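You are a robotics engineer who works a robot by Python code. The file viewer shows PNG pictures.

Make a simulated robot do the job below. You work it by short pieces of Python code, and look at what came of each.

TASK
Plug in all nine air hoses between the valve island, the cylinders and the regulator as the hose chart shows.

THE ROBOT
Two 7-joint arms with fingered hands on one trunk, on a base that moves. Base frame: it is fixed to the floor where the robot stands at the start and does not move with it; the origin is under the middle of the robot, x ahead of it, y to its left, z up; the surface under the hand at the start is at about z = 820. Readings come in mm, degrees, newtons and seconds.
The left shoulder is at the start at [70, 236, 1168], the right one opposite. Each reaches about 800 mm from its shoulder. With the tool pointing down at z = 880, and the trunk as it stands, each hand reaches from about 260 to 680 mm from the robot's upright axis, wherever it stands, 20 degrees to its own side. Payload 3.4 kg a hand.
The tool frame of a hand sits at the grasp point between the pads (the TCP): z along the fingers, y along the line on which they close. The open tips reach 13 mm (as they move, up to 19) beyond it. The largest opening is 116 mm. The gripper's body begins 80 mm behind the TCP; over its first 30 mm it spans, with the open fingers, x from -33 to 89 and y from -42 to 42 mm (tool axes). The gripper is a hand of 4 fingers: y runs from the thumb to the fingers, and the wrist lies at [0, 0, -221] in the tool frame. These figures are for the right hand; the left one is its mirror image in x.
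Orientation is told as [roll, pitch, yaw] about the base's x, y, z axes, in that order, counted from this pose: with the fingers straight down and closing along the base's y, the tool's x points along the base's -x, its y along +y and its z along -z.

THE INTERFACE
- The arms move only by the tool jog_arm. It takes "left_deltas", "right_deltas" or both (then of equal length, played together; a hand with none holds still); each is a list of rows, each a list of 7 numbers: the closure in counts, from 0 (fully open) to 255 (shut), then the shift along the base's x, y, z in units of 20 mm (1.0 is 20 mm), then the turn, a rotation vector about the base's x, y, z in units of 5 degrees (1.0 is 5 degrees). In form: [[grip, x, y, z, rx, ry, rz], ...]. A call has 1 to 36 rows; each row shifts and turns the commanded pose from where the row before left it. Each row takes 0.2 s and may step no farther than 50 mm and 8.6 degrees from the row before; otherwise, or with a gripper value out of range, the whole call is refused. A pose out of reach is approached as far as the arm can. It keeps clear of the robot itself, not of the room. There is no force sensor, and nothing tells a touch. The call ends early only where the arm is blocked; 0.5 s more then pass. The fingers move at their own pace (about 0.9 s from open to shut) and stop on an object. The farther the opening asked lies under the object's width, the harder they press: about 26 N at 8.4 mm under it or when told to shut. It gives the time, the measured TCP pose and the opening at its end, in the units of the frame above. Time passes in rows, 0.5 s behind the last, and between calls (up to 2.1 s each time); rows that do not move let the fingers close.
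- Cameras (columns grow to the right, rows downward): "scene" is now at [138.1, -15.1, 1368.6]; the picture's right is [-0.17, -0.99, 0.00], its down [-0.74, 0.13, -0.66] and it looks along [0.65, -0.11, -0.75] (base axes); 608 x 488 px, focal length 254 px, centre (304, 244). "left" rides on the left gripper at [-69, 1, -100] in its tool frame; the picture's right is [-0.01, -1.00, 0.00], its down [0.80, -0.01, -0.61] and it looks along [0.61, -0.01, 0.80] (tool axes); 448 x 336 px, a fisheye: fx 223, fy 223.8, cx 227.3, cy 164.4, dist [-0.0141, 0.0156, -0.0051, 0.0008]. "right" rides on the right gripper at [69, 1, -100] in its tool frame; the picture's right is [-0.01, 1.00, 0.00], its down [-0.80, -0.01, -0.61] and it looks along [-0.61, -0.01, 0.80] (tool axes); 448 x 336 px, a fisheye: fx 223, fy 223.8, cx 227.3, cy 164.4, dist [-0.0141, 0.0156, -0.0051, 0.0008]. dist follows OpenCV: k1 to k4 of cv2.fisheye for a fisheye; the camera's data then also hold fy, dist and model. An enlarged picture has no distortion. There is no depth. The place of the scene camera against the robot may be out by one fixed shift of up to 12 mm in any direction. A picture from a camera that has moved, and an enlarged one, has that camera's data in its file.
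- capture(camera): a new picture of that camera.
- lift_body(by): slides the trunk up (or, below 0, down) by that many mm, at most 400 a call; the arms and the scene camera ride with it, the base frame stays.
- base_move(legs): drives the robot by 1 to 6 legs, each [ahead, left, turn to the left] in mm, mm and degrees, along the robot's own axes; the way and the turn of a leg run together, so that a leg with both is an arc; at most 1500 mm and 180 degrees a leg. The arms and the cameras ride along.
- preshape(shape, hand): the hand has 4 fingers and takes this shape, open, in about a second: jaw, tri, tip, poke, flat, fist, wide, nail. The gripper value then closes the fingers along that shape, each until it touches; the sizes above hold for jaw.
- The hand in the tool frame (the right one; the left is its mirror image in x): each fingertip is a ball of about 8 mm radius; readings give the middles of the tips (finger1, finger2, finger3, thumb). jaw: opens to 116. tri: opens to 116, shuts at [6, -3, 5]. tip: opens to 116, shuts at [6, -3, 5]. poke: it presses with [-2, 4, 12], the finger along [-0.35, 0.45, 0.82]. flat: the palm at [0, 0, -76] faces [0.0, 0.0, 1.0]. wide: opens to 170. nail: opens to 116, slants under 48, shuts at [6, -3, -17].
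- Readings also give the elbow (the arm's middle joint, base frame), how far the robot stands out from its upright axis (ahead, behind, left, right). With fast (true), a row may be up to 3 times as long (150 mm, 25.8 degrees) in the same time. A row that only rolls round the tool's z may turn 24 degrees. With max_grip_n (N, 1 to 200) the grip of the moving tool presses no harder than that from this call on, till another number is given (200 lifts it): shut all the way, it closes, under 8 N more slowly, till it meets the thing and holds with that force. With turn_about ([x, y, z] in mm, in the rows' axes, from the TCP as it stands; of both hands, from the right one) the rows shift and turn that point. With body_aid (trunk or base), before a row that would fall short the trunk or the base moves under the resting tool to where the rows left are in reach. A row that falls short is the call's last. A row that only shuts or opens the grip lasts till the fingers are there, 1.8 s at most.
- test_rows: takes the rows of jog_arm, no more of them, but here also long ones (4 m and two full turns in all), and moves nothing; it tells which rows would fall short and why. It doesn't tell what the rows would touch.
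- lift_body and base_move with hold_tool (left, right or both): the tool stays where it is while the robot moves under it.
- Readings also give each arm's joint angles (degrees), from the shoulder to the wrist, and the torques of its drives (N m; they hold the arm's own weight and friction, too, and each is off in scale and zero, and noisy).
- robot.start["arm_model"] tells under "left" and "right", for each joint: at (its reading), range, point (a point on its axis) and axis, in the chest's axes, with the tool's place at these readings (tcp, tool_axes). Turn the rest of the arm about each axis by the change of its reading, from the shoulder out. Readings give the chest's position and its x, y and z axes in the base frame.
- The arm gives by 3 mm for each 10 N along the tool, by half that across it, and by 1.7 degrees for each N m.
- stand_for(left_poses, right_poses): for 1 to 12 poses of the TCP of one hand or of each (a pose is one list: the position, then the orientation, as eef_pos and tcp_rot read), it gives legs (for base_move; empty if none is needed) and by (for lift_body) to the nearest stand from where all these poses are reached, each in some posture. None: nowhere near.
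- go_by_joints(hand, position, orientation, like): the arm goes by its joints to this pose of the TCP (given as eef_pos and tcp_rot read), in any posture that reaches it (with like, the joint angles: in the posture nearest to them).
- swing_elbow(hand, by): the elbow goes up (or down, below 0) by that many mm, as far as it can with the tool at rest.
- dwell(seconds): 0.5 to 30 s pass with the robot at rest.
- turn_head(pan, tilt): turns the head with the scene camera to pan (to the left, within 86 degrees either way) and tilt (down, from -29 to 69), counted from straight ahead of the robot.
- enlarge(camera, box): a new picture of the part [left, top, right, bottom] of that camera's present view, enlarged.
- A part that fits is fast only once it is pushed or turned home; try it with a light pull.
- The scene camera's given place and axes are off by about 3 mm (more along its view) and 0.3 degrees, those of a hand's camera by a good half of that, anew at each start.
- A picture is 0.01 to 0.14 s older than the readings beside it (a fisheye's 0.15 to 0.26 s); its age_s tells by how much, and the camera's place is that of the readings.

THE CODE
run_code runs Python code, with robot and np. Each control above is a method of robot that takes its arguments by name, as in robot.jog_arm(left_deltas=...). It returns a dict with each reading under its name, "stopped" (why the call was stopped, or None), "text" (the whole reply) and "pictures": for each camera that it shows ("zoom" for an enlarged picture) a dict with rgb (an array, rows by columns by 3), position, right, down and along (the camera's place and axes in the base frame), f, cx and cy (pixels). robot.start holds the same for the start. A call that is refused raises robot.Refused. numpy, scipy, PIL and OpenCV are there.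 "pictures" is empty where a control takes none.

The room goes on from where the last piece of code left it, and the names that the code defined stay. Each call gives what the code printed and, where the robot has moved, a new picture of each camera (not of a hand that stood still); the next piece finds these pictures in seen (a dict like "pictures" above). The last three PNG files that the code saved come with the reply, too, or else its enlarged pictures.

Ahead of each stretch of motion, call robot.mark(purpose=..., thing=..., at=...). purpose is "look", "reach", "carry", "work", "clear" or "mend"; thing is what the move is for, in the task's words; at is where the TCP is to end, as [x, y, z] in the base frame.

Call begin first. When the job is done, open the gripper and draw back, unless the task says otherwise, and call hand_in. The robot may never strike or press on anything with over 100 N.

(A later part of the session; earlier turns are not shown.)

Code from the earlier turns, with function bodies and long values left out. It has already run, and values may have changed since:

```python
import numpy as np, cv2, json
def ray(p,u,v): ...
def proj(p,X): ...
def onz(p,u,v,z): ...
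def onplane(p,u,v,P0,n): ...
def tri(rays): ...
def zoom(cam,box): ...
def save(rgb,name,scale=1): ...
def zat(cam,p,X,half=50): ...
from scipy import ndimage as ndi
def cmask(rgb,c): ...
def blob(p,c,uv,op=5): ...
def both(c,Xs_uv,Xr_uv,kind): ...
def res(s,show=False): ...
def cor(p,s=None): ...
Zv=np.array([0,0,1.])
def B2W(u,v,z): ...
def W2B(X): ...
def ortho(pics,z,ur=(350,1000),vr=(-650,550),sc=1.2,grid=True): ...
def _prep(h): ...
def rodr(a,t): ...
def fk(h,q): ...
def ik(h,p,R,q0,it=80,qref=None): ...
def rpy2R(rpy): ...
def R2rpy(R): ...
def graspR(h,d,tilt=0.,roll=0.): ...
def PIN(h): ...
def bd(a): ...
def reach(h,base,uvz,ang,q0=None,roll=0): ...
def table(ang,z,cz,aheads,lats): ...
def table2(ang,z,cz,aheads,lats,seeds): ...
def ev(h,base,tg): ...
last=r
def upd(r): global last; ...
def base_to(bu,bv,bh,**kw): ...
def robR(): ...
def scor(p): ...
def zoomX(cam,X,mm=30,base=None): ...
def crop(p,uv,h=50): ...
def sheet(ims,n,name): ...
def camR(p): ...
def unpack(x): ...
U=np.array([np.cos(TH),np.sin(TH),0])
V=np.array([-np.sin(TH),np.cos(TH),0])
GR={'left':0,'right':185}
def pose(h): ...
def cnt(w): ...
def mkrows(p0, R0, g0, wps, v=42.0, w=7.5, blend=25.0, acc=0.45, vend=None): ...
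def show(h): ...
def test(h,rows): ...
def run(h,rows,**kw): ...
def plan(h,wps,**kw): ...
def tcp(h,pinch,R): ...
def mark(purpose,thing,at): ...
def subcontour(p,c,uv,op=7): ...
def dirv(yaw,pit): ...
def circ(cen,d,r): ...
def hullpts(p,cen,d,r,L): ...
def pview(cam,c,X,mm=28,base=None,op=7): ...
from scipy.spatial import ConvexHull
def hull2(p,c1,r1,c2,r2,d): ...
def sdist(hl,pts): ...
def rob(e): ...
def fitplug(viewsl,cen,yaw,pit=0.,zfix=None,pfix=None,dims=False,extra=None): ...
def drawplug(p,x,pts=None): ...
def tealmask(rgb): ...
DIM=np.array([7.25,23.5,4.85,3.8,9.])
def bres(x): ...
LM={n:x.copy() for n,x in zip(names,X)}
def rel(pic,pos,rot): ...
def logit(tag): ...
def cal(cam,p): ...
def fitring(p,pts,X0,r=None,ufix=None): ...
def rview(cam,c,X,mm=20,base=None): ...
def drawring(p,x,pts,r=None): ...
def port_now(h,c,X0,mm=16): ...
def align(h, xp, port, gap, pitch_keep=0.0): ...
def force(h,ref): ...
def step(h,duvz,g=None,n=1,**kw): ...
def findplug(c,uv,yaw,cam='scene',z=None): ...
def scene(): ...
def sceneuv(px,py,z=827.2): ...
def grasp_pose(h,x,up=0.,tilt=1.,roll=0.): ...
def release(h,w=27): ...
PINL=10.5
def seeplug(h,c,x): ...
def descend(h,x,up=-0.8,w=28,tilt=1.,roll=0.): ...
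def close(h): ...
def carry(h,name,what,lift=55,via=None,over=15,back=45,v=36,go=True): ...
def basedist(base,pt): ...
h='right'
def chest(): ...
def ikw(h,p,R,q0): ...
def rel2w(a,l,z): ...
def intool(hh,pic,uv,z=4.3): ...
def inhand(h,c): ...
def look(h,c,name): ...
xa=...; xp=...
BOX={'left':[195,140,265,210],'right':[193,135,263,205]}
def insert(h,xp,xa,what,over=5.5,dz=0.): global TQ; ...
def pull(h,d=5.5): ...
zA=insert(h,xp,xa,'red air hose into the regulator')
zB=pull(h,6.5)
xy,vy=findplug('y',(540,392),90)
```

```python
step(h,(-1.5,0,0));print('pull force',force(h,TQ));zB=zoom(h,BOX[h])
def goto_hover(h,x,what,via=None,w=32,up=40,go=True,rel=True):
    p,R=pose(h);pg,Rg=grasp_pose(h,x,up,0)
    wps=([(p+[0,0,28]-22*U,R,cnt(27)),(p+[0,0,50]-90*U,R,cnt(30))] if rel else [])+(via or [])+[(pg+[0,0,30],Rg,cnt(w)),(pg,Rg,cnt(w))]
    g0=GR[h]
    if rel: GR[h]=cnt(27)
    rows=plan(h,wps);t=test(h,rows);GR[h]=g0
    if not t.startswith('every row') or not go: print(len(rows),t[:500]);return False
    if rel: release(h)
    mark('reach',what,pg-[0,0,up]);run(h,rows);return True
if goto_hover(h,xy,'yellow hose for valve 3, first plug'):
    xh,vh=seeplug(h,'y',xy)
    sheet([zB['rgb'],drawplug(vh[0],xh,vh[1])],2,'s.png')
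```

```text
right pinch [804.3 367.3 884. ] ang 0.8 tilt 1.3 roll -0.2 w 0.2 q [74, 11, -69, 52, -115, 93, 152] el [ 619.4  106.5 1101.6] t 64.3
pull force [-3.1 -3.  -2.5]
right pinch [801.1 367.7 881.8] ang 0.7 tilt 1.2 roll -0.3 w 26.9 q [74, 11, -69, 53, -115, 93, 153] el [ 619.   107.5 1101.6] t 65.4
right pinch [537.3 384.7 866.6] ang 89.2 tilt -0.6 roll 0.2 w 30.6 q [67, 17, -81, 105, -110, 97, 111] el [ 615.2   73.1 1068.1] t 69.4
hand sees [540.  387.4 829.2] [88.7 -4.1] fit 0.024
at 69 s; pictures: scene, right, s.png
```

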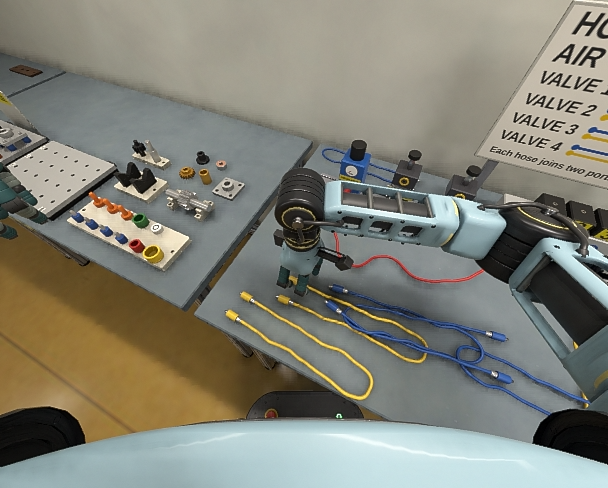

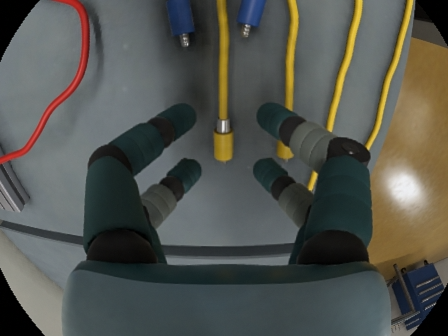

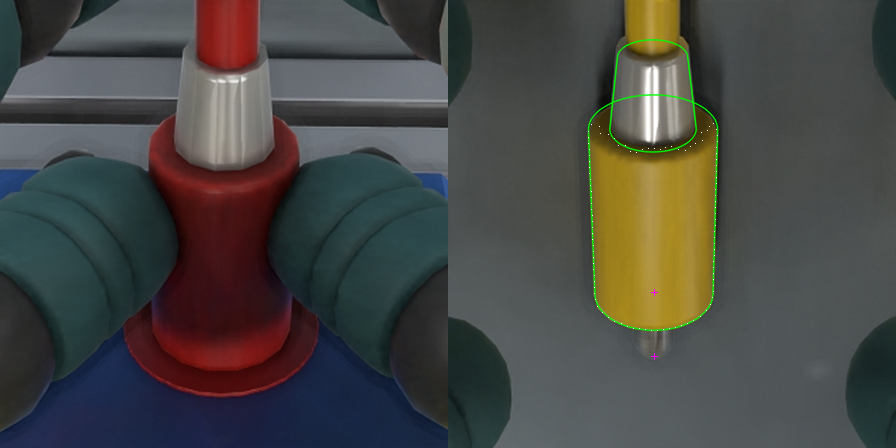

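```python
def cmask(rgb,c):
    hsv=cv2.cvtColor(cv2.GaussianBlur(np.ascontiguousarray(rgb).astype(np.uint8),(0,0),0.8),cv2.COLOR_RGB2HSV).astype(int)
    H,S,V=hsv[...,0],hsv[...,1],hsv[...,2]
    if c=='y': return (H>=15)&(H<=34)&(S>115)&(V>32)
    if c=='b': return (H>=103)&(H<=124)&(S>115)&(V>24)
    if c=='r': return ((H<=8)|(H>=170))&(S>105)&(V>28)
xh,vh=seeplug(h,'y',xy)
tq=last[h+'_joint torques']
descend(h,xh,up=-4.0,tilt=0);print(force(h,tq));x9,v9=inhand(h,'y')
GC=cnt(8.5)
def close(h): run(h,[[GC,0,0,0,0,0,0],[GC,0,0,0,0,0,0]],max_grip_n=10)
close(h);print(force(h,tq),last[h+'_fingertips']);x10,v10=inhand(h,'y')
sheet([drawplug(vh[0],xh,vh[1]),drawplug(v9[0],x9,v9[1]),drawplug(v10[0],x10,v10[1])],3,'s.png')
```

```text
hand sees [540.  387.3 829.2] [88.7 -2. ] fit 0.023
right pinch [539.5 384.2 828.7] ang 89.1 tilt 0.2 roll 0.0 w 29.1 q [64, 18, -85, 103, -115, 92, 110] el [ 611.5   65.9 1053.3] t 70.6
[-0.7  0.3 -5.5]
plug [540.1 388.8 828.7] yaw/pit [88.6 -0.8] in tool [ 4.6 -0.6 -0.1] fit 0.042
right pinch [539.3 384.3 828.2] ang 88.9 tilt 0.4 roll -0.3 w 13.5 q [64, 18, -85, 104, -115, 92, 110] el [ 611.5   65.9 1053.3] t 71.7
[ 0.2 -0.1 -2.4] [[19.4, 6.7, 1.5], [-19.2, 11.9, 4.3], [-19.8, -14.1, 3.9], [18.1, -11.3, 3.1]]
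plug [540.6 389.3 828. ] yaw/pit [87.6  1.5] in tool [ 5.1 -1.2  0.3] fit 0.075
at 72 s; pictures: scene, right, s.png
```

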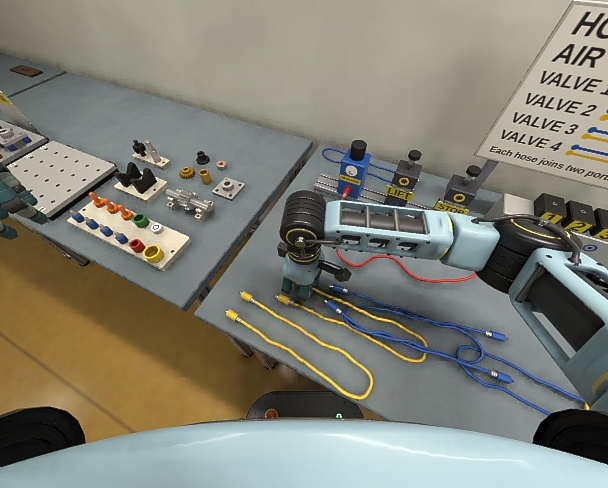

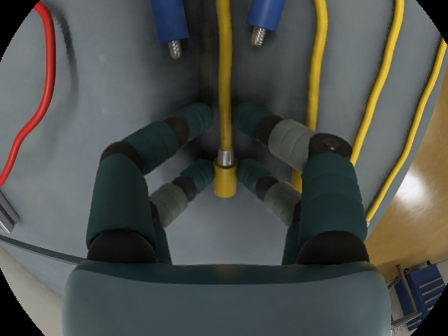

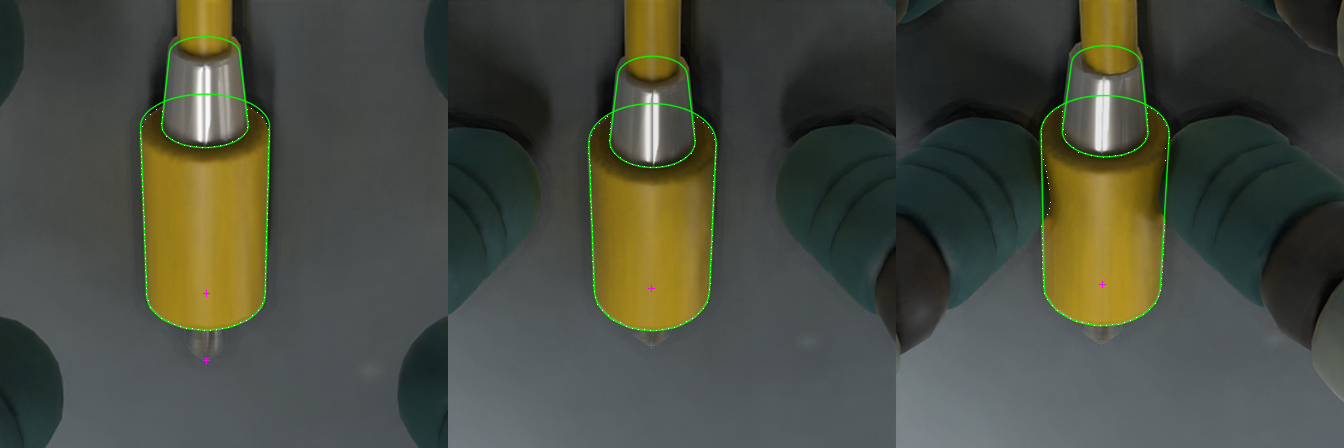

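```python
def carry(h,name,what,lift=50,via=None,over=15,back=44,v=36,go=True,dv=-3.):
    p,R=pose(h);Ri=graspR(h,U,1.0);pre=LM[name]-back*U+dv*V+[0,0,5]
    wps=[(p+[0,0,lift],R,GC)]+(via or [])+[(tcp(h,pre-55*U+[0,0,over],Ri),Ri,GC),(tcp(h,pre,Ri),Ri,GC)]
    rows=plan(h,wps,v=v);t=test(h,rows)
    if not t.startswith('every row') or not go: print(len(rows),t[:600]);return False
    mark('carry',what,tcp(h,LM[name]-16*U,Ri));run(h,rows);return True
def wp(h,uvz,ang,g=None,tilt=0.):
    R=graspR(h,bd(ang),tilt);return (tcp(h,B2W(*uvz),R),R,GC if g is None else g)
if carry(h,'V3y','yellow hose, first plug to valve 3',via=[wp(h,(610,200,915),55)]):
    print(last[h+'_fingertips']);xp,xa=look(h,'y','V3y')
```

```text
right pinch [ 778.8 -139.   880. ] ang -0.1 tilt 0.9 roll 0.3 w 12.6 q [54, 99, -70, 98, -87, 73, 115] el [ 476.9 -235.2 1187.8] t 77.2
[[19.4, 6.7, 1.5], [-18.8, 10.5, 3.9], [-19.8, -14.1, 3.9], [18.1, -11.3, 3.1]]
plug [ 784.3 -140.   877.6] yaw/pit [ 1.6 -2.5] in tool [ 5.4 -1.   2.5] fit 0.052
port [ 819.5 -137.   881. ] fit 0.042
   map [ 821.5 -135.8  877.8]
at 77 s; pictures: scene, right, s.png
```

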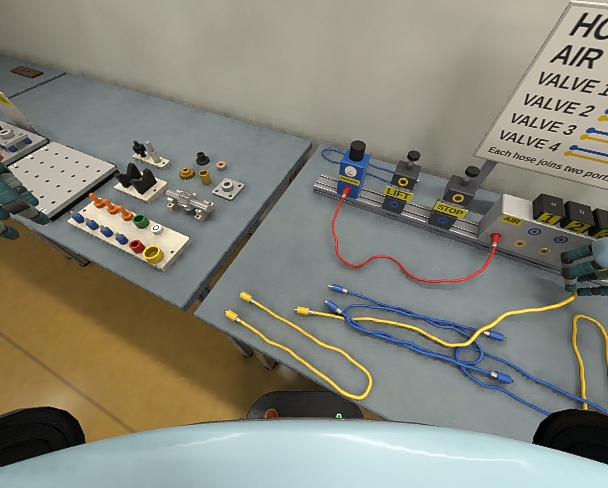

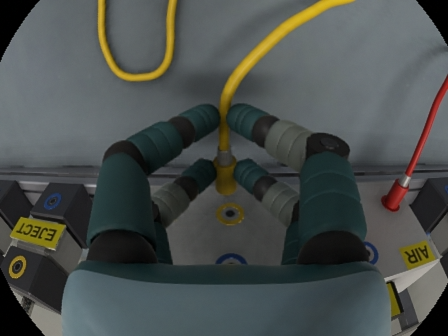

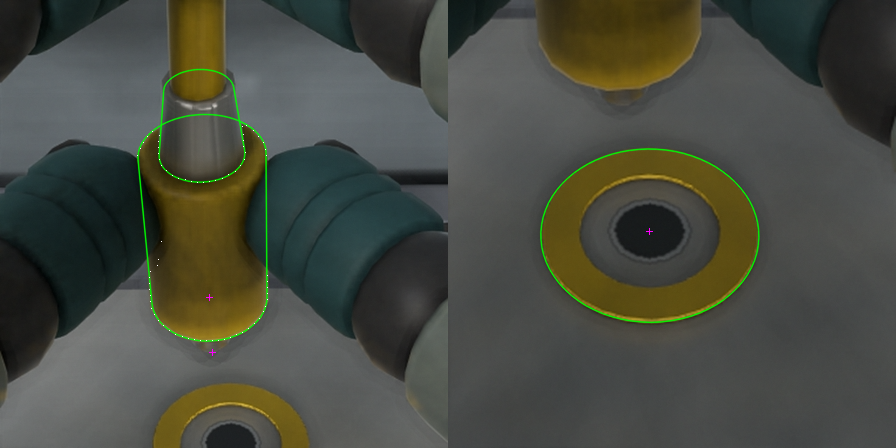

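```python
def insert(h,xp,xa,what,over=5.0,dz=0.):
    global TQ,FP
    p,R=pose(h);tl=np.degrees(np.arcsin((R[:,0]*(1 if h=='left' else -1))[2]))
    keep=float(np.clip(xp[4]-tl+1.0,0,None))
    xa=xa+[0,0,dz]
    p1,R1=align(h,xp,xa,PINL+3.5,keep);p2,_=align(h,xp,xa,-over,keep)
    sh_=np.array([0,0,-0.6*PINL*np.sin(np.radians(keep))]);p1=p1+sh_;p2=p2+sh_
    mark('work',what,p2-over*U);TQ=last[h+'_joint torques']
    run(h,plan(h,[(p1,R1,GC),(p2,R1,GC)],v=7,blend=2.5,acc=0.6))
    FP=force(h,TQ);print('force',FP,last[h+'_fingertips']);return zoom(h,BOX[h])
def pull(h,d=None):
    d=float(np.clip(FP[0]/2.1+1.5,4,9)) if d is None else d
    step(h,(-d,0,0),n=2);print('pulled',round(d,1),'force',force(h,TQ));return zoom(h,BOX[h])
zA=insert(h,xp,xa,'yellow hose into valve 3')
sheet([zA['rgb']],1,'s.png')
```

```text
right pinch [ 800.2 -135.5  884.7] ang -1.8 tilt 3.0 roll 0.3 w 12.6 q [55, 96, -68, 94, -89, 74, 116] el [ 489.4 -229.1 1181.4] t 79.0
force [15.6  0.2 -0.8] [[19.4, 6.7, 1.5], [-18.8, 10.5, 3.9], [-19.8, -14.1, 3.9], [18.1, -11.3, 3.1]]
at 79 s; pictures: scene, right, s.png
```

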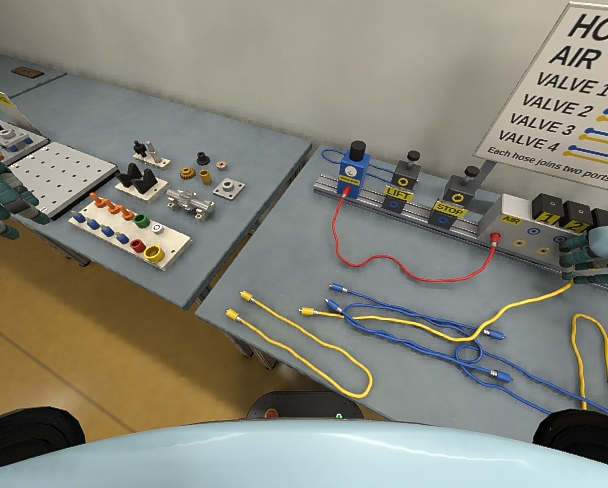

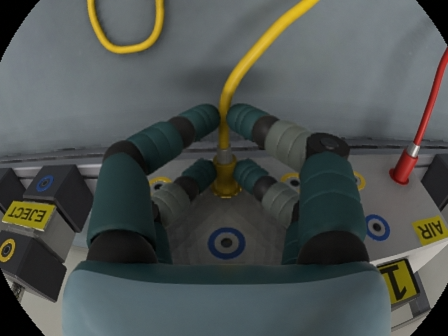

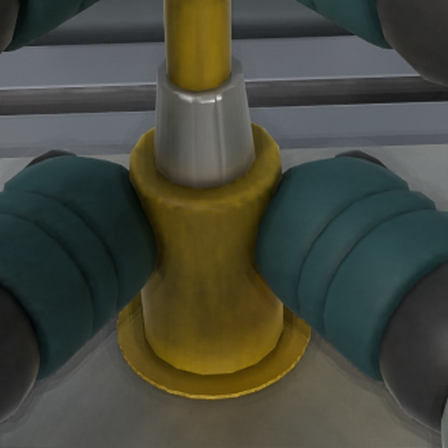

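```python
zB=pull(h)
def mapnow(ur=(370,860),vr=(-300,560),sc=1.6,name='map.png',z=824):
    s0=scene();t=[cal('scene',s0)]
    cs=np.array([B2W(u,v,z) for u in np.linspace(*ur,8) for v in np.linspace(*vr,8)])
    uv=proj(t[0],cs);x0,y0=np.clip(uv.min(0),0,[608,488]);x1,y1=np.clip(uv.max(0),0,[608,488])
    for x in np.arange(x0,x1,140):
        for y in np.arange(y0,y1,110):
            xx=min(x,608-150);yy=min(y,488-120);t.append(cal('scene',zoom('scene',[xx,yy,xx+150,yy+120])))
    im=ortho(t,z,ur,vr,sc);save(im,name);return im
_=mapnow()
sheet([zA['rgb'],zB['rgb']],2,'s.png')
```

```text
right pinch [ 798.8 -135.4  885.4] ang -1.8 tilt 3.4 roll 0.3 w 12.6 q [54, 97, -68, 96, -88, 73, 117] el [ 485.1 -232.4 1181.7] t 80.2
pulled 8.9 force [-2.5  0.5  0.5]
at 80 s; pictures: scene, map.png, s.png
```

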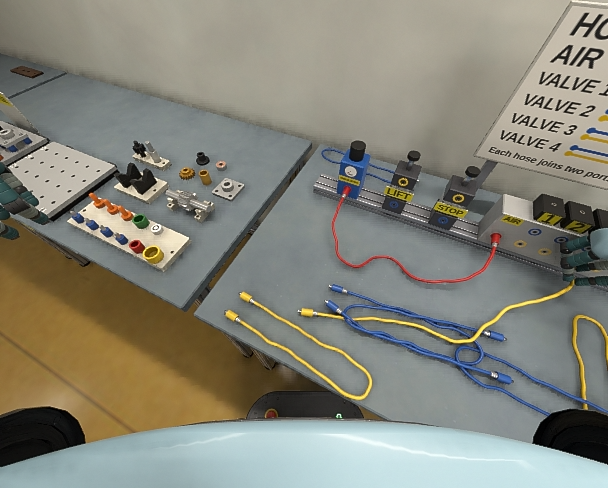

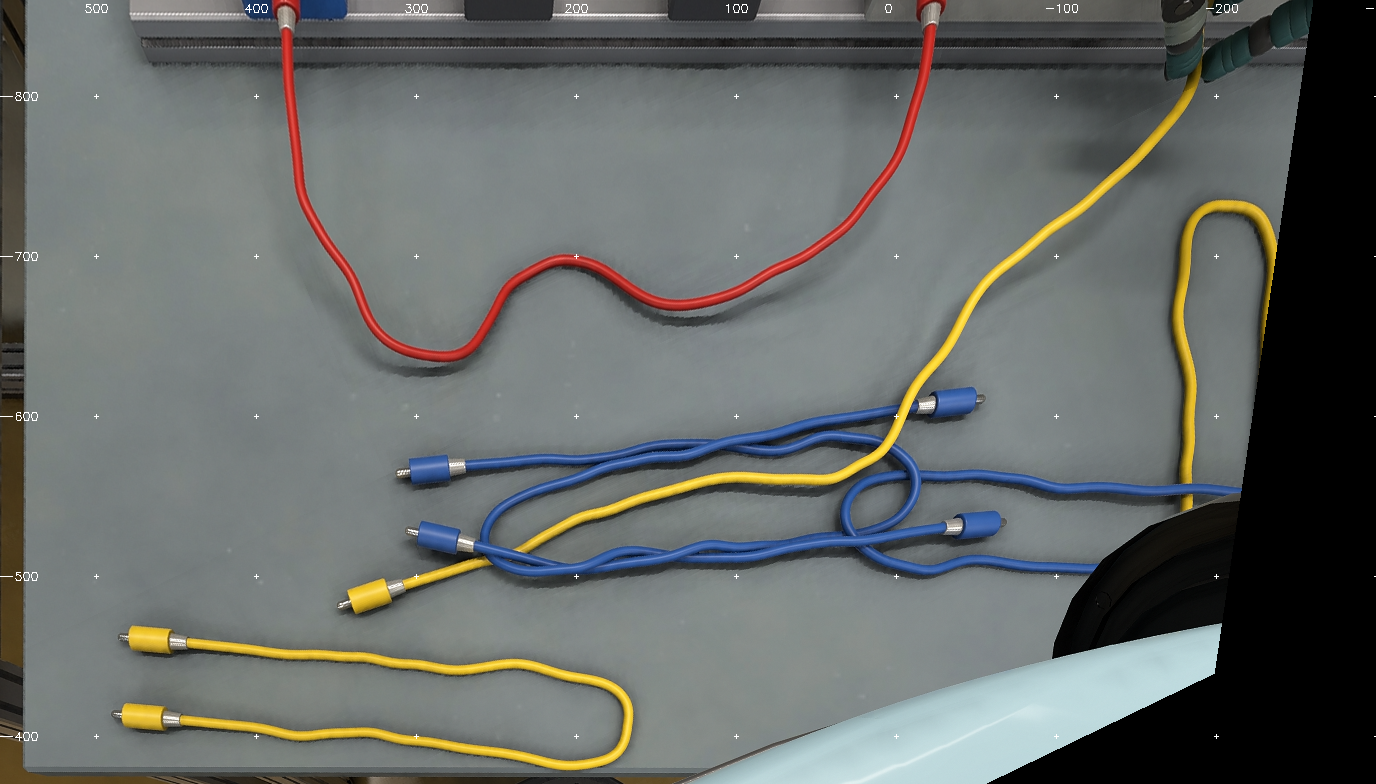

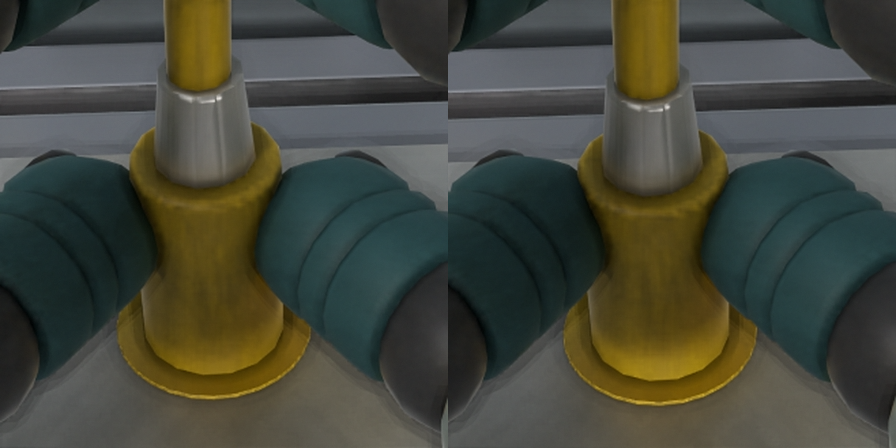

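```python
xy,vy=findplug('y',(460,466),88)
if goto_hover(h,xy,'yellow hose for valve 1, first plug',via=[wp(h,(600,160,930),45,cnt(32))]):
    xh,vh=seeplug(h,'y',xy)
    sheet([drawplug(vh[0],xh,vh[1])],2,'s.png')
```

```text
found [459.5 463.7 827.2] yaw 85.0 fit 0.067
right pinch [ 798.7 -136.1  884.7] ang -1.7 tilt 3.4 roll 0.2 w 27.0 q [54, 97, -68, 96, -88, 73, 117] el [ 483.5 -234.9 1182.1] t 81.2
right pinch [457.1 460.4 869.2] ang 85.1 tilt -0.0 roll -0.2 w 30.8 q [71, -3, -88, 93, -109, 94, 125] el [ 580.   163.5 1088.2] t 86.6
hand sees [460.8 462.  832.4] [85. -0.] fit 0.019
at 87 s; pictures: scene, right, s.png
```

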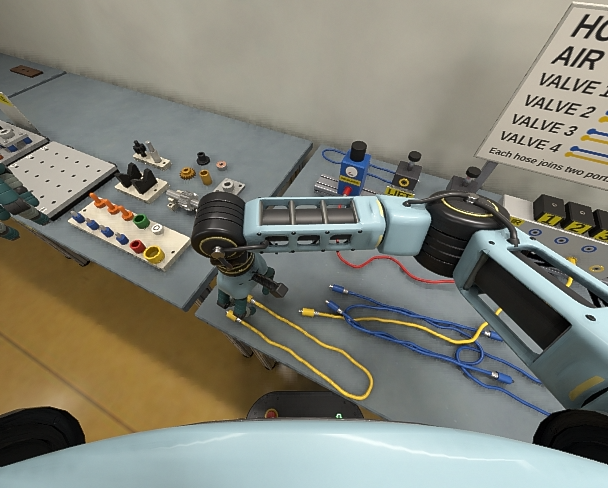

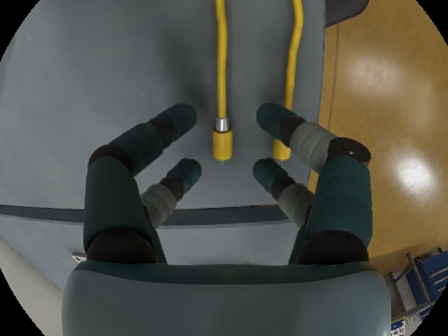

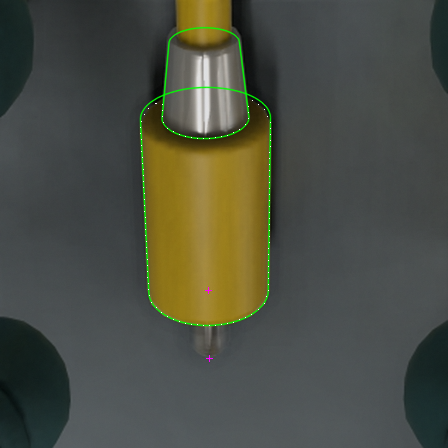

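```python
def grasp_pose(h,x,up=0.,tilt=0.,roll=0.):
    d=bd(x[3]);Rg=graspR(h,d,tilt,roll);pin=x[:3]-3.5*d+[0,0,1.9+up];return tcp(h,pin,Rg),Rg
def intl(h,x):
    p,R=pose(h);t=R.T@(x[:3]-p)-PIN(h);t[0]*=(1 if h=='left' else -1);return t
def pick(h,c,xh,up=-4.0,w=28,tilt=0.,roll=0.):
    tq=last[h+'_joint torques']
    descend(h,xh,up=up,tilt=tilt,w=w,roll=roll);print('contact',force(h,tq));x9,v9=inhand(h,c);t=intl(h,x9)
    if not(2<t[0]<7.5 and abs(t[1])<2.5 and t[2]<2.2):
        print('NOT READY');sheet([drawplug(v9[0],x9,v9[1])],1,'s.png');return False
    close(h);return True
if pick(h,'y',xh) and carry(h,'V1y','yellow hose, first plug to valve 1',via=[wp(h,(570,260,915),55)]):
    xp,xa=look(h,'y','V1y')
```

```text
right pinch [461.  456.3 829.3] ang 85.1 tilt -0.1 roll -0.2 w 28.4 q [68, -2, -92, 91, -112, 90, 124] el [ 577.5  154.3 1072.3] t 87.9
contact [-0.8  0.5 -2.2]
plug [459.5 462.6 828.5] yaw/pit [85.   0.5] in tool [6.2 2.  0.7] fit 0.031
right pinch [460.8 456.2 829.2] ang 85.1 tilt -0.1 roll -0.2 w 12.3 q [68, -2, -92, 91, -112, 90, 124] el [ 577.5  154.3 1072.3] t 89.0
right pinch [777.7 -41.  885.1] ang -0.2 tilt 1.4 roll 0.1 w 12.3 q [61, 90, -71, 106, -94, 79, 132] el [ 510.3 -217.5 1159.8] t 94.3
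plug [695.4 -43.8 970.2] yaw/pit [ -0.9 -65.3] in tool [-80.2  -2.9 -87.1] fit 0.184
port [687.9 -51.3 990.3] fit 0.0
   map [821.4 -38.8 878.2]
at 94 s; pictures: scene, right, s.png
```

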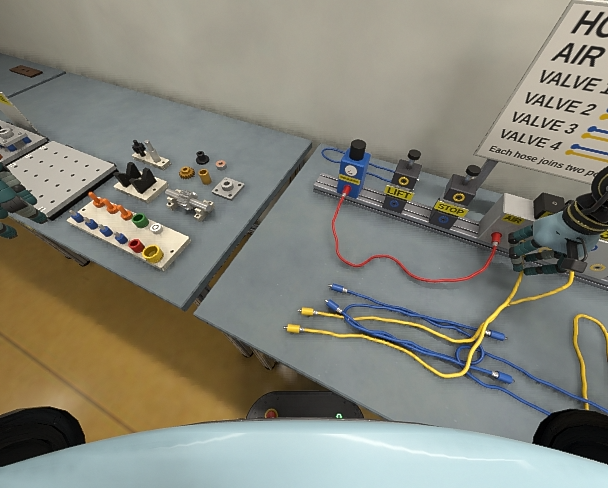

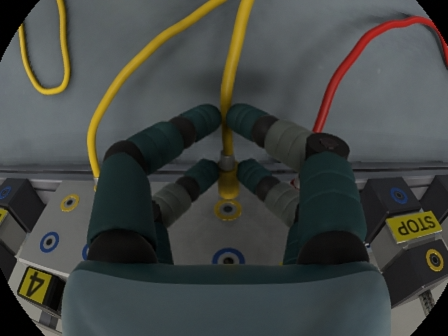

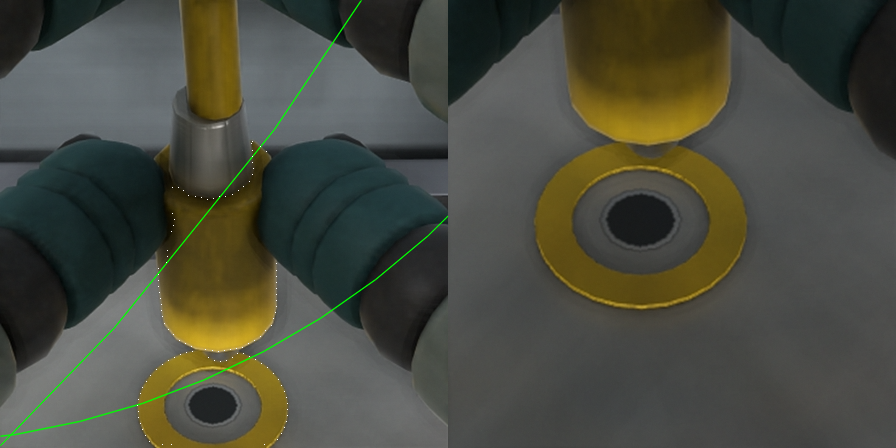

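```python
def blob(p,c,uv,op=5,big=0):
    m0=ndi.binary_fill_holes(cmask(p['rgb'],c));m=m0
    if op: m=cv2.morphologyEx(m.astype(np.uint8),cv2.MORPH_OPEN,np.ones((op,op),np.uint8))>0
    core=m
    if big>=3:
        k=cv2.getStructuringElement(cv2.MORPH_ELLIPSE,(big|1,big|1));core=cv2.erode(m.astype(np.uint8),k)>0
        if not core.any(): core=m;big=0
    lab,n=ndi.label(core)
    ys,xs=np.nonzero(core); i=np.argmin((xs-uv[0])**2+(ys-uv[1])**2);L=lab[ys[i],xs[i]]
    mm=lab==L
    if big>=3:
        dist,(iy,ix)=ndi.distance_transform_edt(~core,return_indices=True)
        mm=m&(lab[iy,ix]==L)&(dist<big*1.6)
        l2,_=ndi.label(mm);mm=l2==l2[ys[i],xs[i]]
    ys,xs=np.nonzero(mm)
    return np.array([xs.mean(),ys.mean()]),mm
import inspect
def subcontour(p,c,uv,op=7,big=0):
    _,m=blob(p,c,uv,op=op,big=big);mall=cmask(p['rgb'],c)
    cs,_=cv2.findContours(m.astype(np.uint8),cv2.RETR_EXTERNAL,cv2.CHAIN_APPROX_NONE)
    pts=max(cs,key=len)[:,0,:].astype(float)
    sm=ndi.gaussian_filter1d(pts,3,axis=0,mode='wrap');tg=np.roll(sm,-1,0)-np.roll(sm,1,0);tg/=np.linalg.norm(tg,axis=1)[:,None]+1e-9
    nr=np.c_[tg[:,1],-tg[:,0]]
    if np.mean(np.sum(nr*(pts-pts.mean(0)),1))<0:nr=-nr
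    im=ndi.gaussian_filter(p['rgb'].astype(float),(0.7,0.7,0))
    ch={'r':im[...,0]-(im[...,1]+im[...,2])/2,'y':(im[...,0]+im[...,1])/2-im[...,2],'b':im[...,2]-(im[...,0]+im[...,1])/2}[c]
    ts=np.arange(-5,5.01,0.25);Q=sm[:,None,:]+ts[None,:,None]*nr[:,None,:]
    pr=ndi.map_coordinates(ch,[Q[...,1],Q[...,0]],order=1,mode='nearest')
    g=np.clip(-np.gradient(pr,axis=1),0,None);g=np.clip(g-0.5*g.max(1,keepdims=True),0,None)
    off=(g*ts).sum(1)/(g.sum(1)+1e-9)
    out=sm+off[:,None]*nr
    Qo=out+6*nr;oc=np.stack([ndi.map_coordinates(im[...,k],[Qo[:,1],Qo[:,0]],order=1,mode='nearest') for k in range(3)],1)
    H,W=m.shape;ok=(out[:,0]>3)&(out[:,0]<W-4)&(out[:,1]>3)&(out[:,1]<H-4)
    teal=((oc[:,1]-oc[:,0])>0.28*oc[:,1])&(oc[:,1]>0.8*oc[:,2])
    Qi=sm+3*nr;same=ndi.map_coordinates(mall.astype(float),[Qi[:,1],Qi[:,0]],order=1,mode='nearest')>0.5
    return out,ok&~teal&~same
def pxmm(z,X): return z['f']/((X-z['position'])@z['along'])
def pview(cam,c,X,mm=28,base=None,op=5):
    z=cal(cam,zoomX(cam,X,mm,base));pts,ok=subcontour(z,c,proj(z,X),op,int(7*pxmm(z,X)));return z,pts[ok]
def rview(cam,c,X,mm=20,base=None):
    z=cal(cam,zoomX(cam,X,mm,base));pts,ok=subcontour(z,c,proj(z,X),3,int(9*pxmm(z,X)));return z,pts[ok]
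def inhand(h,c):
    p,R=pose(h);d=R[:,0]*(1 if h=='left' else -1);c0=p+R@PIN(h)+5*d+2.5*R[:,2]
    z=cal(h,zoomX(h,c0,26));pts,ok=subcontour(z,c,proj(z,c0),5,int(6*pxmm(z,c0)));v=(z,pts[ok])
    def ex(x): return np.r_[(x[:3]-c0)/8,x[4]/30]
    x,e=fitplug([v],c0,np.degrees(np.arctan2(d@V,d@U)),0,extra=ex)
    print('plug',W2B(x[:3]),'yaw/pit',x[3:],'in tool',intl(h,x),'fit',e);return x,v
xp,xa=look(h,'y','V1y')
```

```text
plug [784.1 -40.3 885.4] yaw/pit [ 2.1 -3.1] in tool [ 6.4  0.7 -0.2] fit 0.039
port [818.5 -40.7 882. ] fit 0.038
   map [821.4 -38.8 878.2]
at 94 s; pictures: s.png
```

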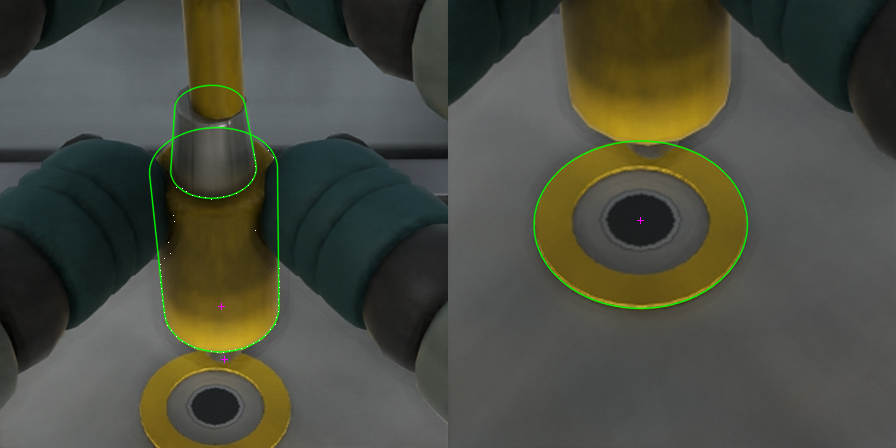

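```python
z=cal(h,zoomX(h,xp[:3],15));pts,ok=subcontour(z,'y',proj(z,xp[:3]),5,int(6*pxmm(z,xp[:3])));v=(z,pts[ok])
ims=[]
for zf in(None,883.5,882):
    x,e=fitplug([v],xp[:3],xp[3],0,zfix=zf);print(zf,W2B(x[:3]),x[3:],e,'front',W2B(x[:3]+11.75*dirv(x[3],x[4])));ims.append(drawplug(z,x,v[1]))
sheet(ims,3,'s.png')
```

```text
None [787.4 -40.1 884.7] [2.2 8.1] 0.224 front [799.1 -39.7 886.4]
883.5 [788.7 -40.1 883.5] [2.  9.4] 0.222 front [800.3 -39.7 885.4]
882 [790.4 -40.  882. ] [ 1.9 11.1] 0.218 front [801.9 -39.6 884.3]
at 94 s; pictures: s.png
```

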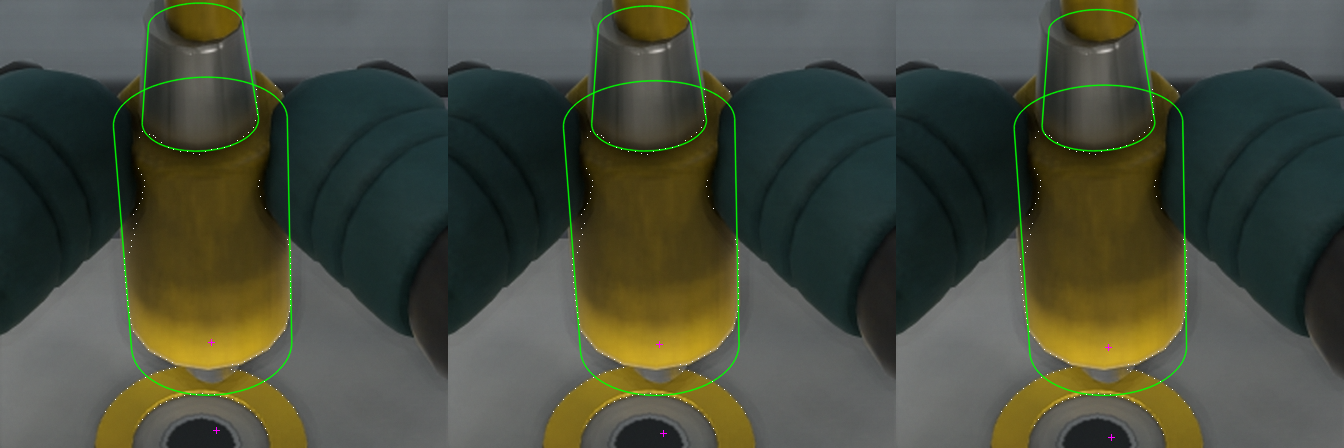

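```python
def gate(v,x,mm=1.2):
    d=dirv(x[3],x[4]);hb,_=hull2(v[0],x[:3]+d*DIM[1]/2,DIM[0],x[:3]-d*DIM[1]/2,DIM[0],d)
    return v[0],v[1][sdist(hb,v[1])<mm*pxmm(v[0],x[:3])]
v=gate(v,xp);ims=[]
for zf in(None,883.5,882):
    x,e=fitplug([v],xp[:3],xp[3],0,zfix=zf);print(zf,W2B(x[:3]),x[3:],e,'front',W2B(x[:3]+11.75*dirv(x[3],x[4])));ims.append(drawplug(z,x,v[1]))
sheet(ims,3,'s.png')
```

```text
None [784.  -40.3 885.6] [ 2.1 -2.9] 0.055 front [795.7 -39.8 885. ]
883.5 [786.1 -40.2 883.5] [ 2.  -1.4] 0.099 front [797.9 -39.8 883.2]
882 [787.7 -40.2 882. ] [ 1.9 -0.4] 0.132 front [799.4 -39.8 881.9]
at 94 s; pictures: s.png
```

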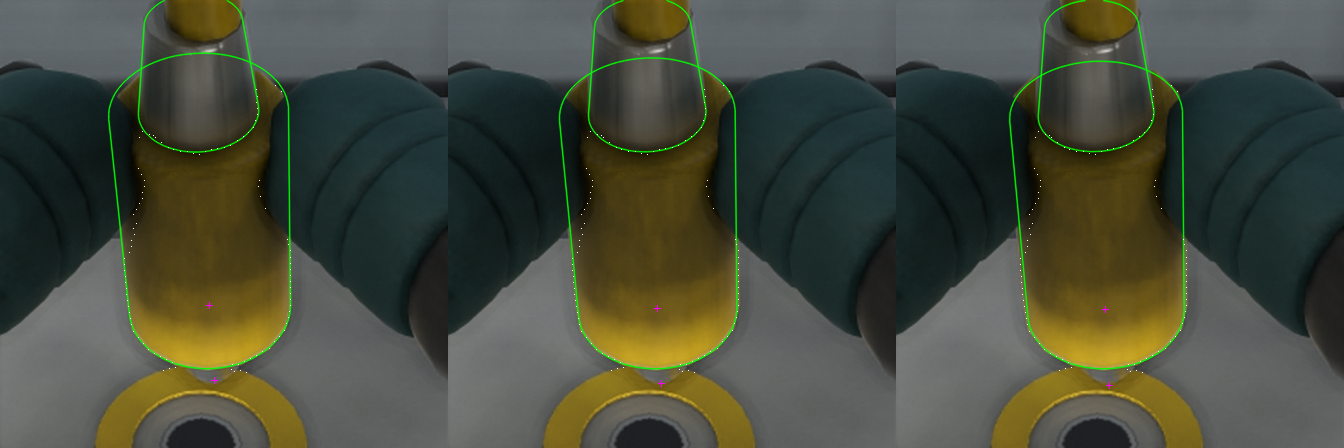

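```python
NG=14;PHI=0.
def ngon(cen,d,r):
    a=np.cross(d,Zv);a/=np.linalg.norm(a);b=np.cross(a,d);t=np.radians(PHI)+np.arange(NG)*2*np.pi/NG
    return cen+r*(np.cos(t)[:,None]*a+np.sin(t)[:,None]*b)
def hull2(p,c1,r1,c2,r2,d):
    uv=proj(p,np.r_[ngon(c1,d,r1),ngon(c2,d,r2)]);return ConvexHull(uv),uv
def costp(v,x,sc=0.06):
    p,pts=v;d=dirv(x[3],x[4]);c=x[:3];D=DIM
    hb,_=hull2(p,c+d*D[1]/2,D[0],c-d*D[1]/2,D[0],d);hf,_=hull2(p,c-d*D[1]/2,D[2],c-d*(D[1]/2+D[4]),D[3],d)
    sd=np.maximum(sdist(hb,pts),-sdist(hf,pts))/pxmm(p,c)
    return np.mean(np.log1p((sd/sc)**2))
for nm,vv,xx in [('Y2f low',v9,x9),('Y1f hover',vh,xh),('now',v,xp)]:
    for NG in(10,12,14,16,20,72):
        o=[]
        for PHI in np.arange(0,360/NG,360/NG/(6 if NG<30 else 1)):
            x,e=fitplug([vv],xx[:3],xx[3],xx[4]);o.append((round(costp(vv,x),3),round(PHI,1),round(x[2],1),round(x[4],1)))
        print(nm,NG,min(o),'z range',min(a[2] for a in o),max(a[2] for a in o))
save(np.zeros((8,8,3)),'s.png')
```

```text
Y2f low 10 (np.float64(0.819), np.float64(0.0), np.float64(829.4), np.float64(-0.7)) z range 829.4 832.1
Y2f low 12 (np.float64(0.656), np.float64(0.0), np.float64(829.2), np.float64(-0.7)) z range 829.2 830.8
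Y2f low 14 (np.float64(0.685), np.float64(0.0), np.float64(829.0), np.float64(-0.7)) z range 829.0 830.2
Y2f low 16 (np.float64(0.632), np.float64(0.0), np.float64(829.0), np.float64(-0.8)) z range 829.0 829.8
Y2f low 20 (np.float64(0.691), np.float64(0.0), np.float64(829.0), np.float64(-0.8)) z range 829.0 829.3
Y2f low 72 (np.float64(0.683), np.float64(0.0), np.float64(828.7), np.float64(-0.8)) z range 828.7 828.7
Y1f hover 10 (np.float64(0.527), np.float64(0.0), np.float64(832.5), np.float64(0.5)) z range 832.5 837.4
Y1f hover 12 (np.float64(0.474), np.float64(0.0), np.float64(832.5), np.float64(0.3)) z range 832.5 835.7
Y1f hover 14 (np.float64(0.491), np.float64(4.3), np.float64(832.7), np.float64(0.0)) z range 832.6 834.7
Y1f hover 16 (np.float64(0.406), np.float64(0.0), np.float64(832.6), np.float64(0.0)) z range 832.6 834.0
Y1f hover 20 (np.float64(0.444), np.float64(0.0), np.float64(832.6), np.float64(-0.0)) z range 832.6 833.3
Y1f hover 72 (np.float64(0.45), np.float64(0.0), np.float64(832.4), np.float64(-0.0)) z range 832.4 832.4
now 10 (np.float64(2.282), np.float64(6.0), np.float64(886.4), np.float64(-2.8)) z range 886.2 888.8
now 12 (np.float64(2.183), np.float64(5.0), np.float64(886.2), np.float64(-2.8)) z range 886.1 887.7
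now 14 (np.float64(2.147), np.float64(21.4), np.float64(886.6), np.float64(-3.3)) z range 886.0 886.9
now 16 (np.float64(2.083), np.float64(0.0), np.float64(886.1), np.float64(-3.0)) z range 886.0 886.5
now 20 (np.float64(2.122), np.float64(12.0), np.float64(886.0), np.float64(-3.1)) z range 885.9 886.2
now 72 (np.float64(2.141), np.float64(0.0), np.float64(885.6), np.float64(-2.9)) z range 885.6 885.6
at 94 s; pictures: s.png
```

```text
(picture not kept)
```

```python
NG=72;PHI=0.
def inhand(h,c):
    p,R=pose(h);d=R[:,0]*(1 if h=='left' else -1);c0=p+R@PIN(h)+5*d+2*R[:,2];yw=np.degrees(np.arctan2(d@V,d@U))
    z=cal(h,zoomX(h,c0,26));pts,ok=subcontour(z,c,proj(z,c0),5,int(6*pxmm(z,c0)));v=gate((z,pts[ok]),np.r_[c0,yw,0],4.5)
    def ex(x): return np.r_[(x[:3]-c0)/8,x[4]/30]
    x,e=fitplug([v],c0,yw,0,extra=ex);v=gate(v,x);x,e=fitplug([v],x[:3],x[3],x[4],extra=ex)
    print('plug',W2B(x[:3]),'yaw/pit',x[3:],'in tool',intl(h,x),'fit',e);return x,v
zA=insert(h,xp,xa,'yellow hose into valve 1',over=4.5)
sheet([zA['rgb']],1,'s.png')
```

```text
right pinch [792.1 -40.  881.8] ang -2.3 tilt 3.8 roll 0.1 w 12.3 q [61, 87, -71, 103, -96, 78, 133] el [ 516.9 -216.4 1156.2] t 95.9
force [25.8 -0.1 -2.4] [[19.3, 7.1, 2.5], [-19.8, 11.8, 2.9], [-19.3, -11.8, 4.7], [18.3, -11.3, 2.8]]
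at 96 s; pictures: scene, right, left, s.png
```

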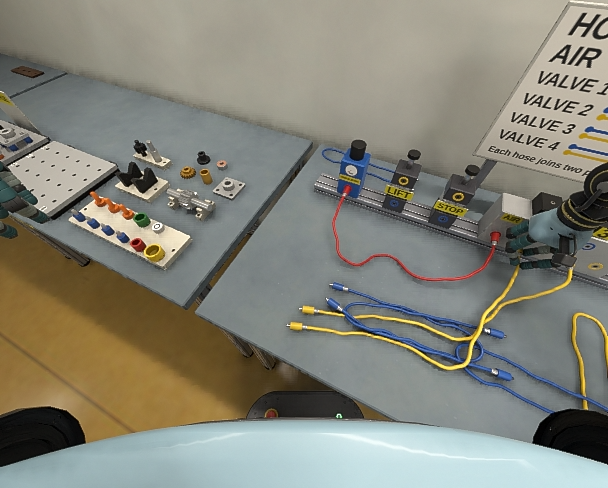

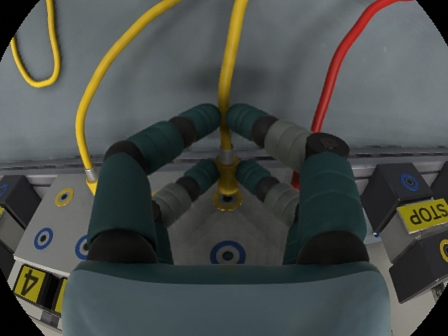

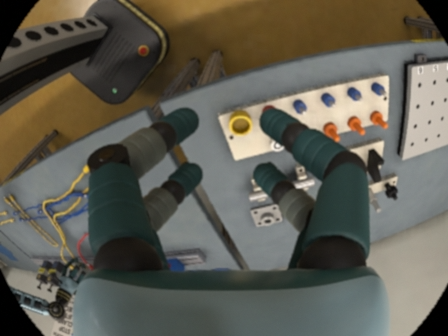

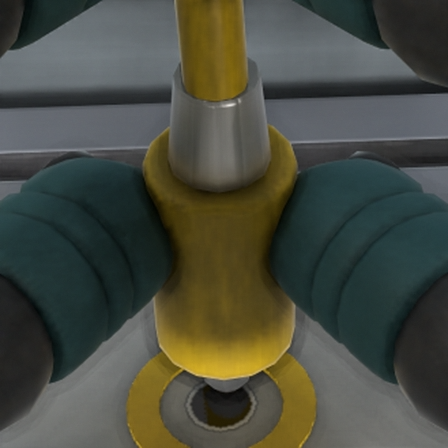

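```python
p,R=pose(h);mark('mend','yellow hose into valve 1',p+[0,0,3])
run(h,[[GC,*map(float,B2W(-8,0,0)/20),0,0,0],[GC,*map(float,B2W(-8,0,0.5)/20),0,0,0],[GC,*map(float,B2W(-0.5,0,2.5)/20),0,0,0]])
print(force(h,TQ));zB=zoom(h,[193,145,263,215])
xp2,vp2=inhand(h,'y');xa2,va2=port_now(h,'y',xa)
sheet([zB['rgb'],drawplug(vp2[0],xp2,vp2[1]),drawring(va2[0],xa2,va2[1])],3,'s.png')
```

```text
right pinch [788.5 -42.  883.8] ang -2.3 tilt 4.4 roll 0.2 w 12.3 q [60, 90, -70, 106, -96, 77, 135] el [ 509.6 -220.6 1160.5] t 97.1
[ 0.5 -0.2  0.2]
plug [793.8 -41.8 882.5] yaw/pit [0.2 2. ] in tool [5.1 0.4 1.7] fit 0.066
port [818.3 -42.6 882.3] fit 0.054
at 97 s; pictures: scene, right, left, s.png
```

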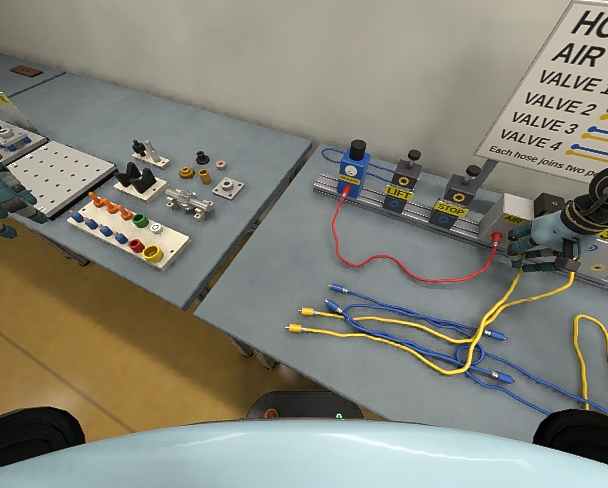

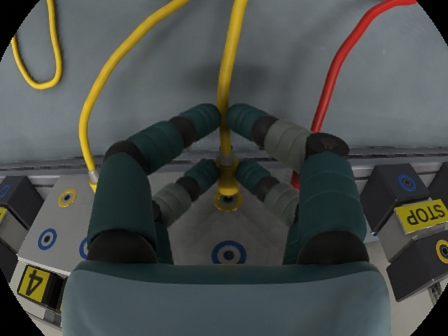

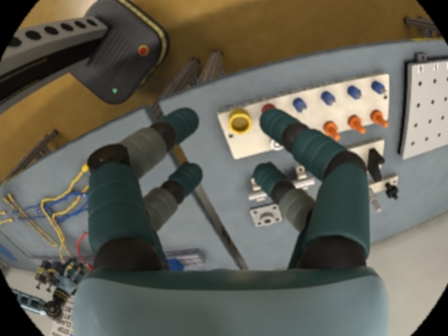

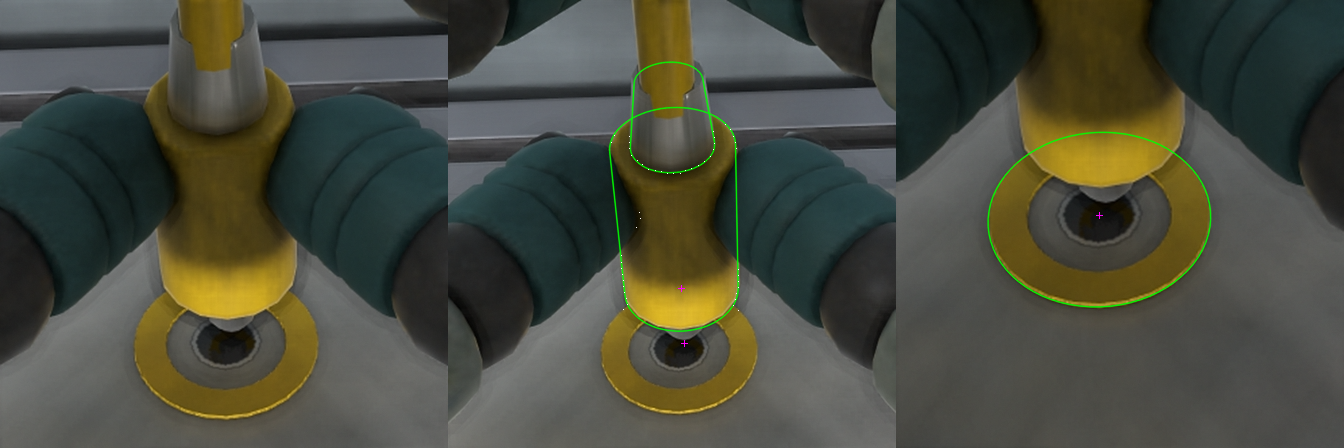

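```python
def insert(h,xp,xa,what,over=4.5,dz=0.,gap=PINL+3.5,keep=None):
    global TQ,FP
    p,R=pose(h);tl=np.degrees(np.arcsin((R[:,0]*(1 if h=='left' else -1))[2]))
    if keep is None: keep=float(np.clip(xp[4]-tl+1.0,0,None))
    xa=xa+[0,0,dz]
    p1,R1=align(h,xp,xa,gap,keep);p2,_=align(h,xp,xa,-over,keep)
    sh_=np.array([0,0,-0.6*PINL*np.sin(np.radians(keep))]);p1=p1+sh_;p2=p2+sh_
    mark('work',what,p2-over*U);TQ=last[h+'_joint torques']
    run(h,plan(h,[(p1,R1,GC),(p2,R1,GC)],v=7,blend=2.5,acc=0.6))
    FP=force(h,TQ);print('force',FP,last[h+'_fingertips']);return zoom(h,BOX[h])
zA=insert(h,xp2,xa2,'yellow hose into valve 1',gap=12,keep=1.,dz=0.3)
sheet([zA['rgb']],1,'s.png')
```

```text
right pinch [801.7 -41.7 883.5] ang -2.7 tilt 3.3 roll 0.4 w 12.3 q [61, 87, -70, 101, -95, 79, 133] el [ 519.3 -211.5 1157. ] t 98.3
force [10.9 -1.3 -3. ] [[19.3, 7.1, 2.5], [-19.8, 11.8, 2.9], [-19.3, -11.8, 4.7], [18.3, -11.3, 2.8]]
at 99 s; pictures: scene, right, s.png
```

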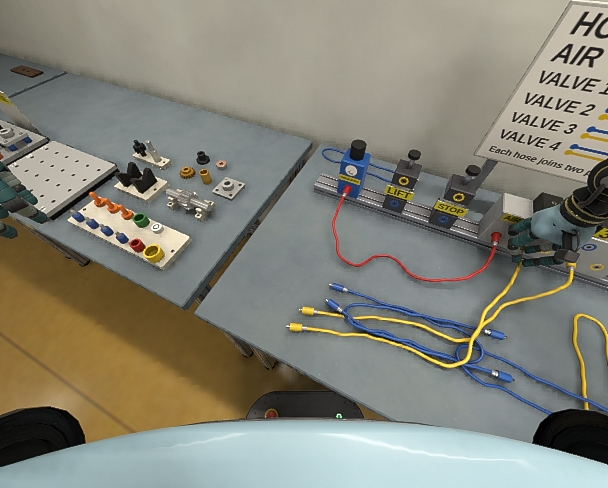

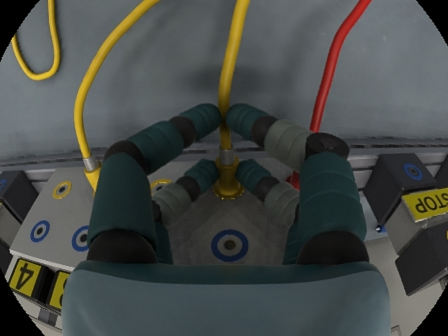

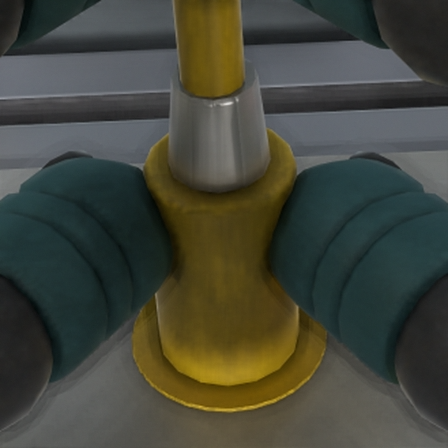

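```python
zB=pull(h)
_=mapnow(ur=(400,840),vr=(-260,400),sc=2.0)
sheet([zA['rgb'],zB['rgb']],2,'s.png')
for base in [(200,-130,0,1169),(180,-130,0,1169),(200,-100,0,1169),(200,-160,10,1169),(200,-130,0,1220),(220,-200,15,1169)]:
    print(base,ev('right',base,[((485,-371,829),90),((805,-87,882),0),((438,-160,829),180),((805,-184,882),0)]))
for base in [(200,-400,0,1169),(200,-350,-10,1169),(180,-330,-15,1169),(200,-380,-5,1169)]:
    print(base,'L',ev('left',base,[((543,-260,829),-97),((503,-260,829),-90),((533,-50,829),-85),((605,-28,829),-82),((438,-225,829),-178),((805,-428,878),0),((805,-307,878),0),((805,-307,953),0),((805,-87,926),0),((805,-184,926),0)]),'R',ev('right',base,[((533,-370,829),90),((805,-428,953),0)]),basedist(np.array(base),(430,-650)))
```

```text
right pinch [799.6 -40.8 884.3] ang -2.8 tilt 3.5 roll 0.5 w 12.3 q [60, 88, -70, 102, -95, 78, 133] el [ 514.3 -210.7 1155.7] t 99.8
pulled 6.7 force [-2.4 -0.2 -2.2]
(200, -130, 0, 1169) [3, 4, 17, 32]
(180, -130, 0, 1169) [7, -57, 20, 26]
(200, -100, 0, 1169) [4, 16, 13, 35]
(200, -160, 10, 1169) [-49, 25, 14, 25]
(200, -130, 0, 1220) [9, -44, 22, 30]
(220, -200, 15, 1169) [-141, 17, 15, 16]
(200, -400, 0, 1169) L [16, 7, 20, 37, 1, 11, 35, 31, 31, 32] R [31, 27] [ 230. -250.]
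(200, -350, -10, 1169) L [10, 2, 9, 24, -23, 23, 26, 26, 30, 31] R [34, 13] [ 278.6 -255.5]
(180, -330, -15, 1169) L [11, 3, 8, 24, -12, 25, 25, 25, 30, 30] R [37, -74] [ 324.3 -244.4]
(200, -380, -5, 1169) L [13, 4, 14, 31, -8, 19, 31, 31, 31, 32] R [33, 20] [ 252.7 -248.9]
at 100 s; pictures: scene, map.png, s.png
```

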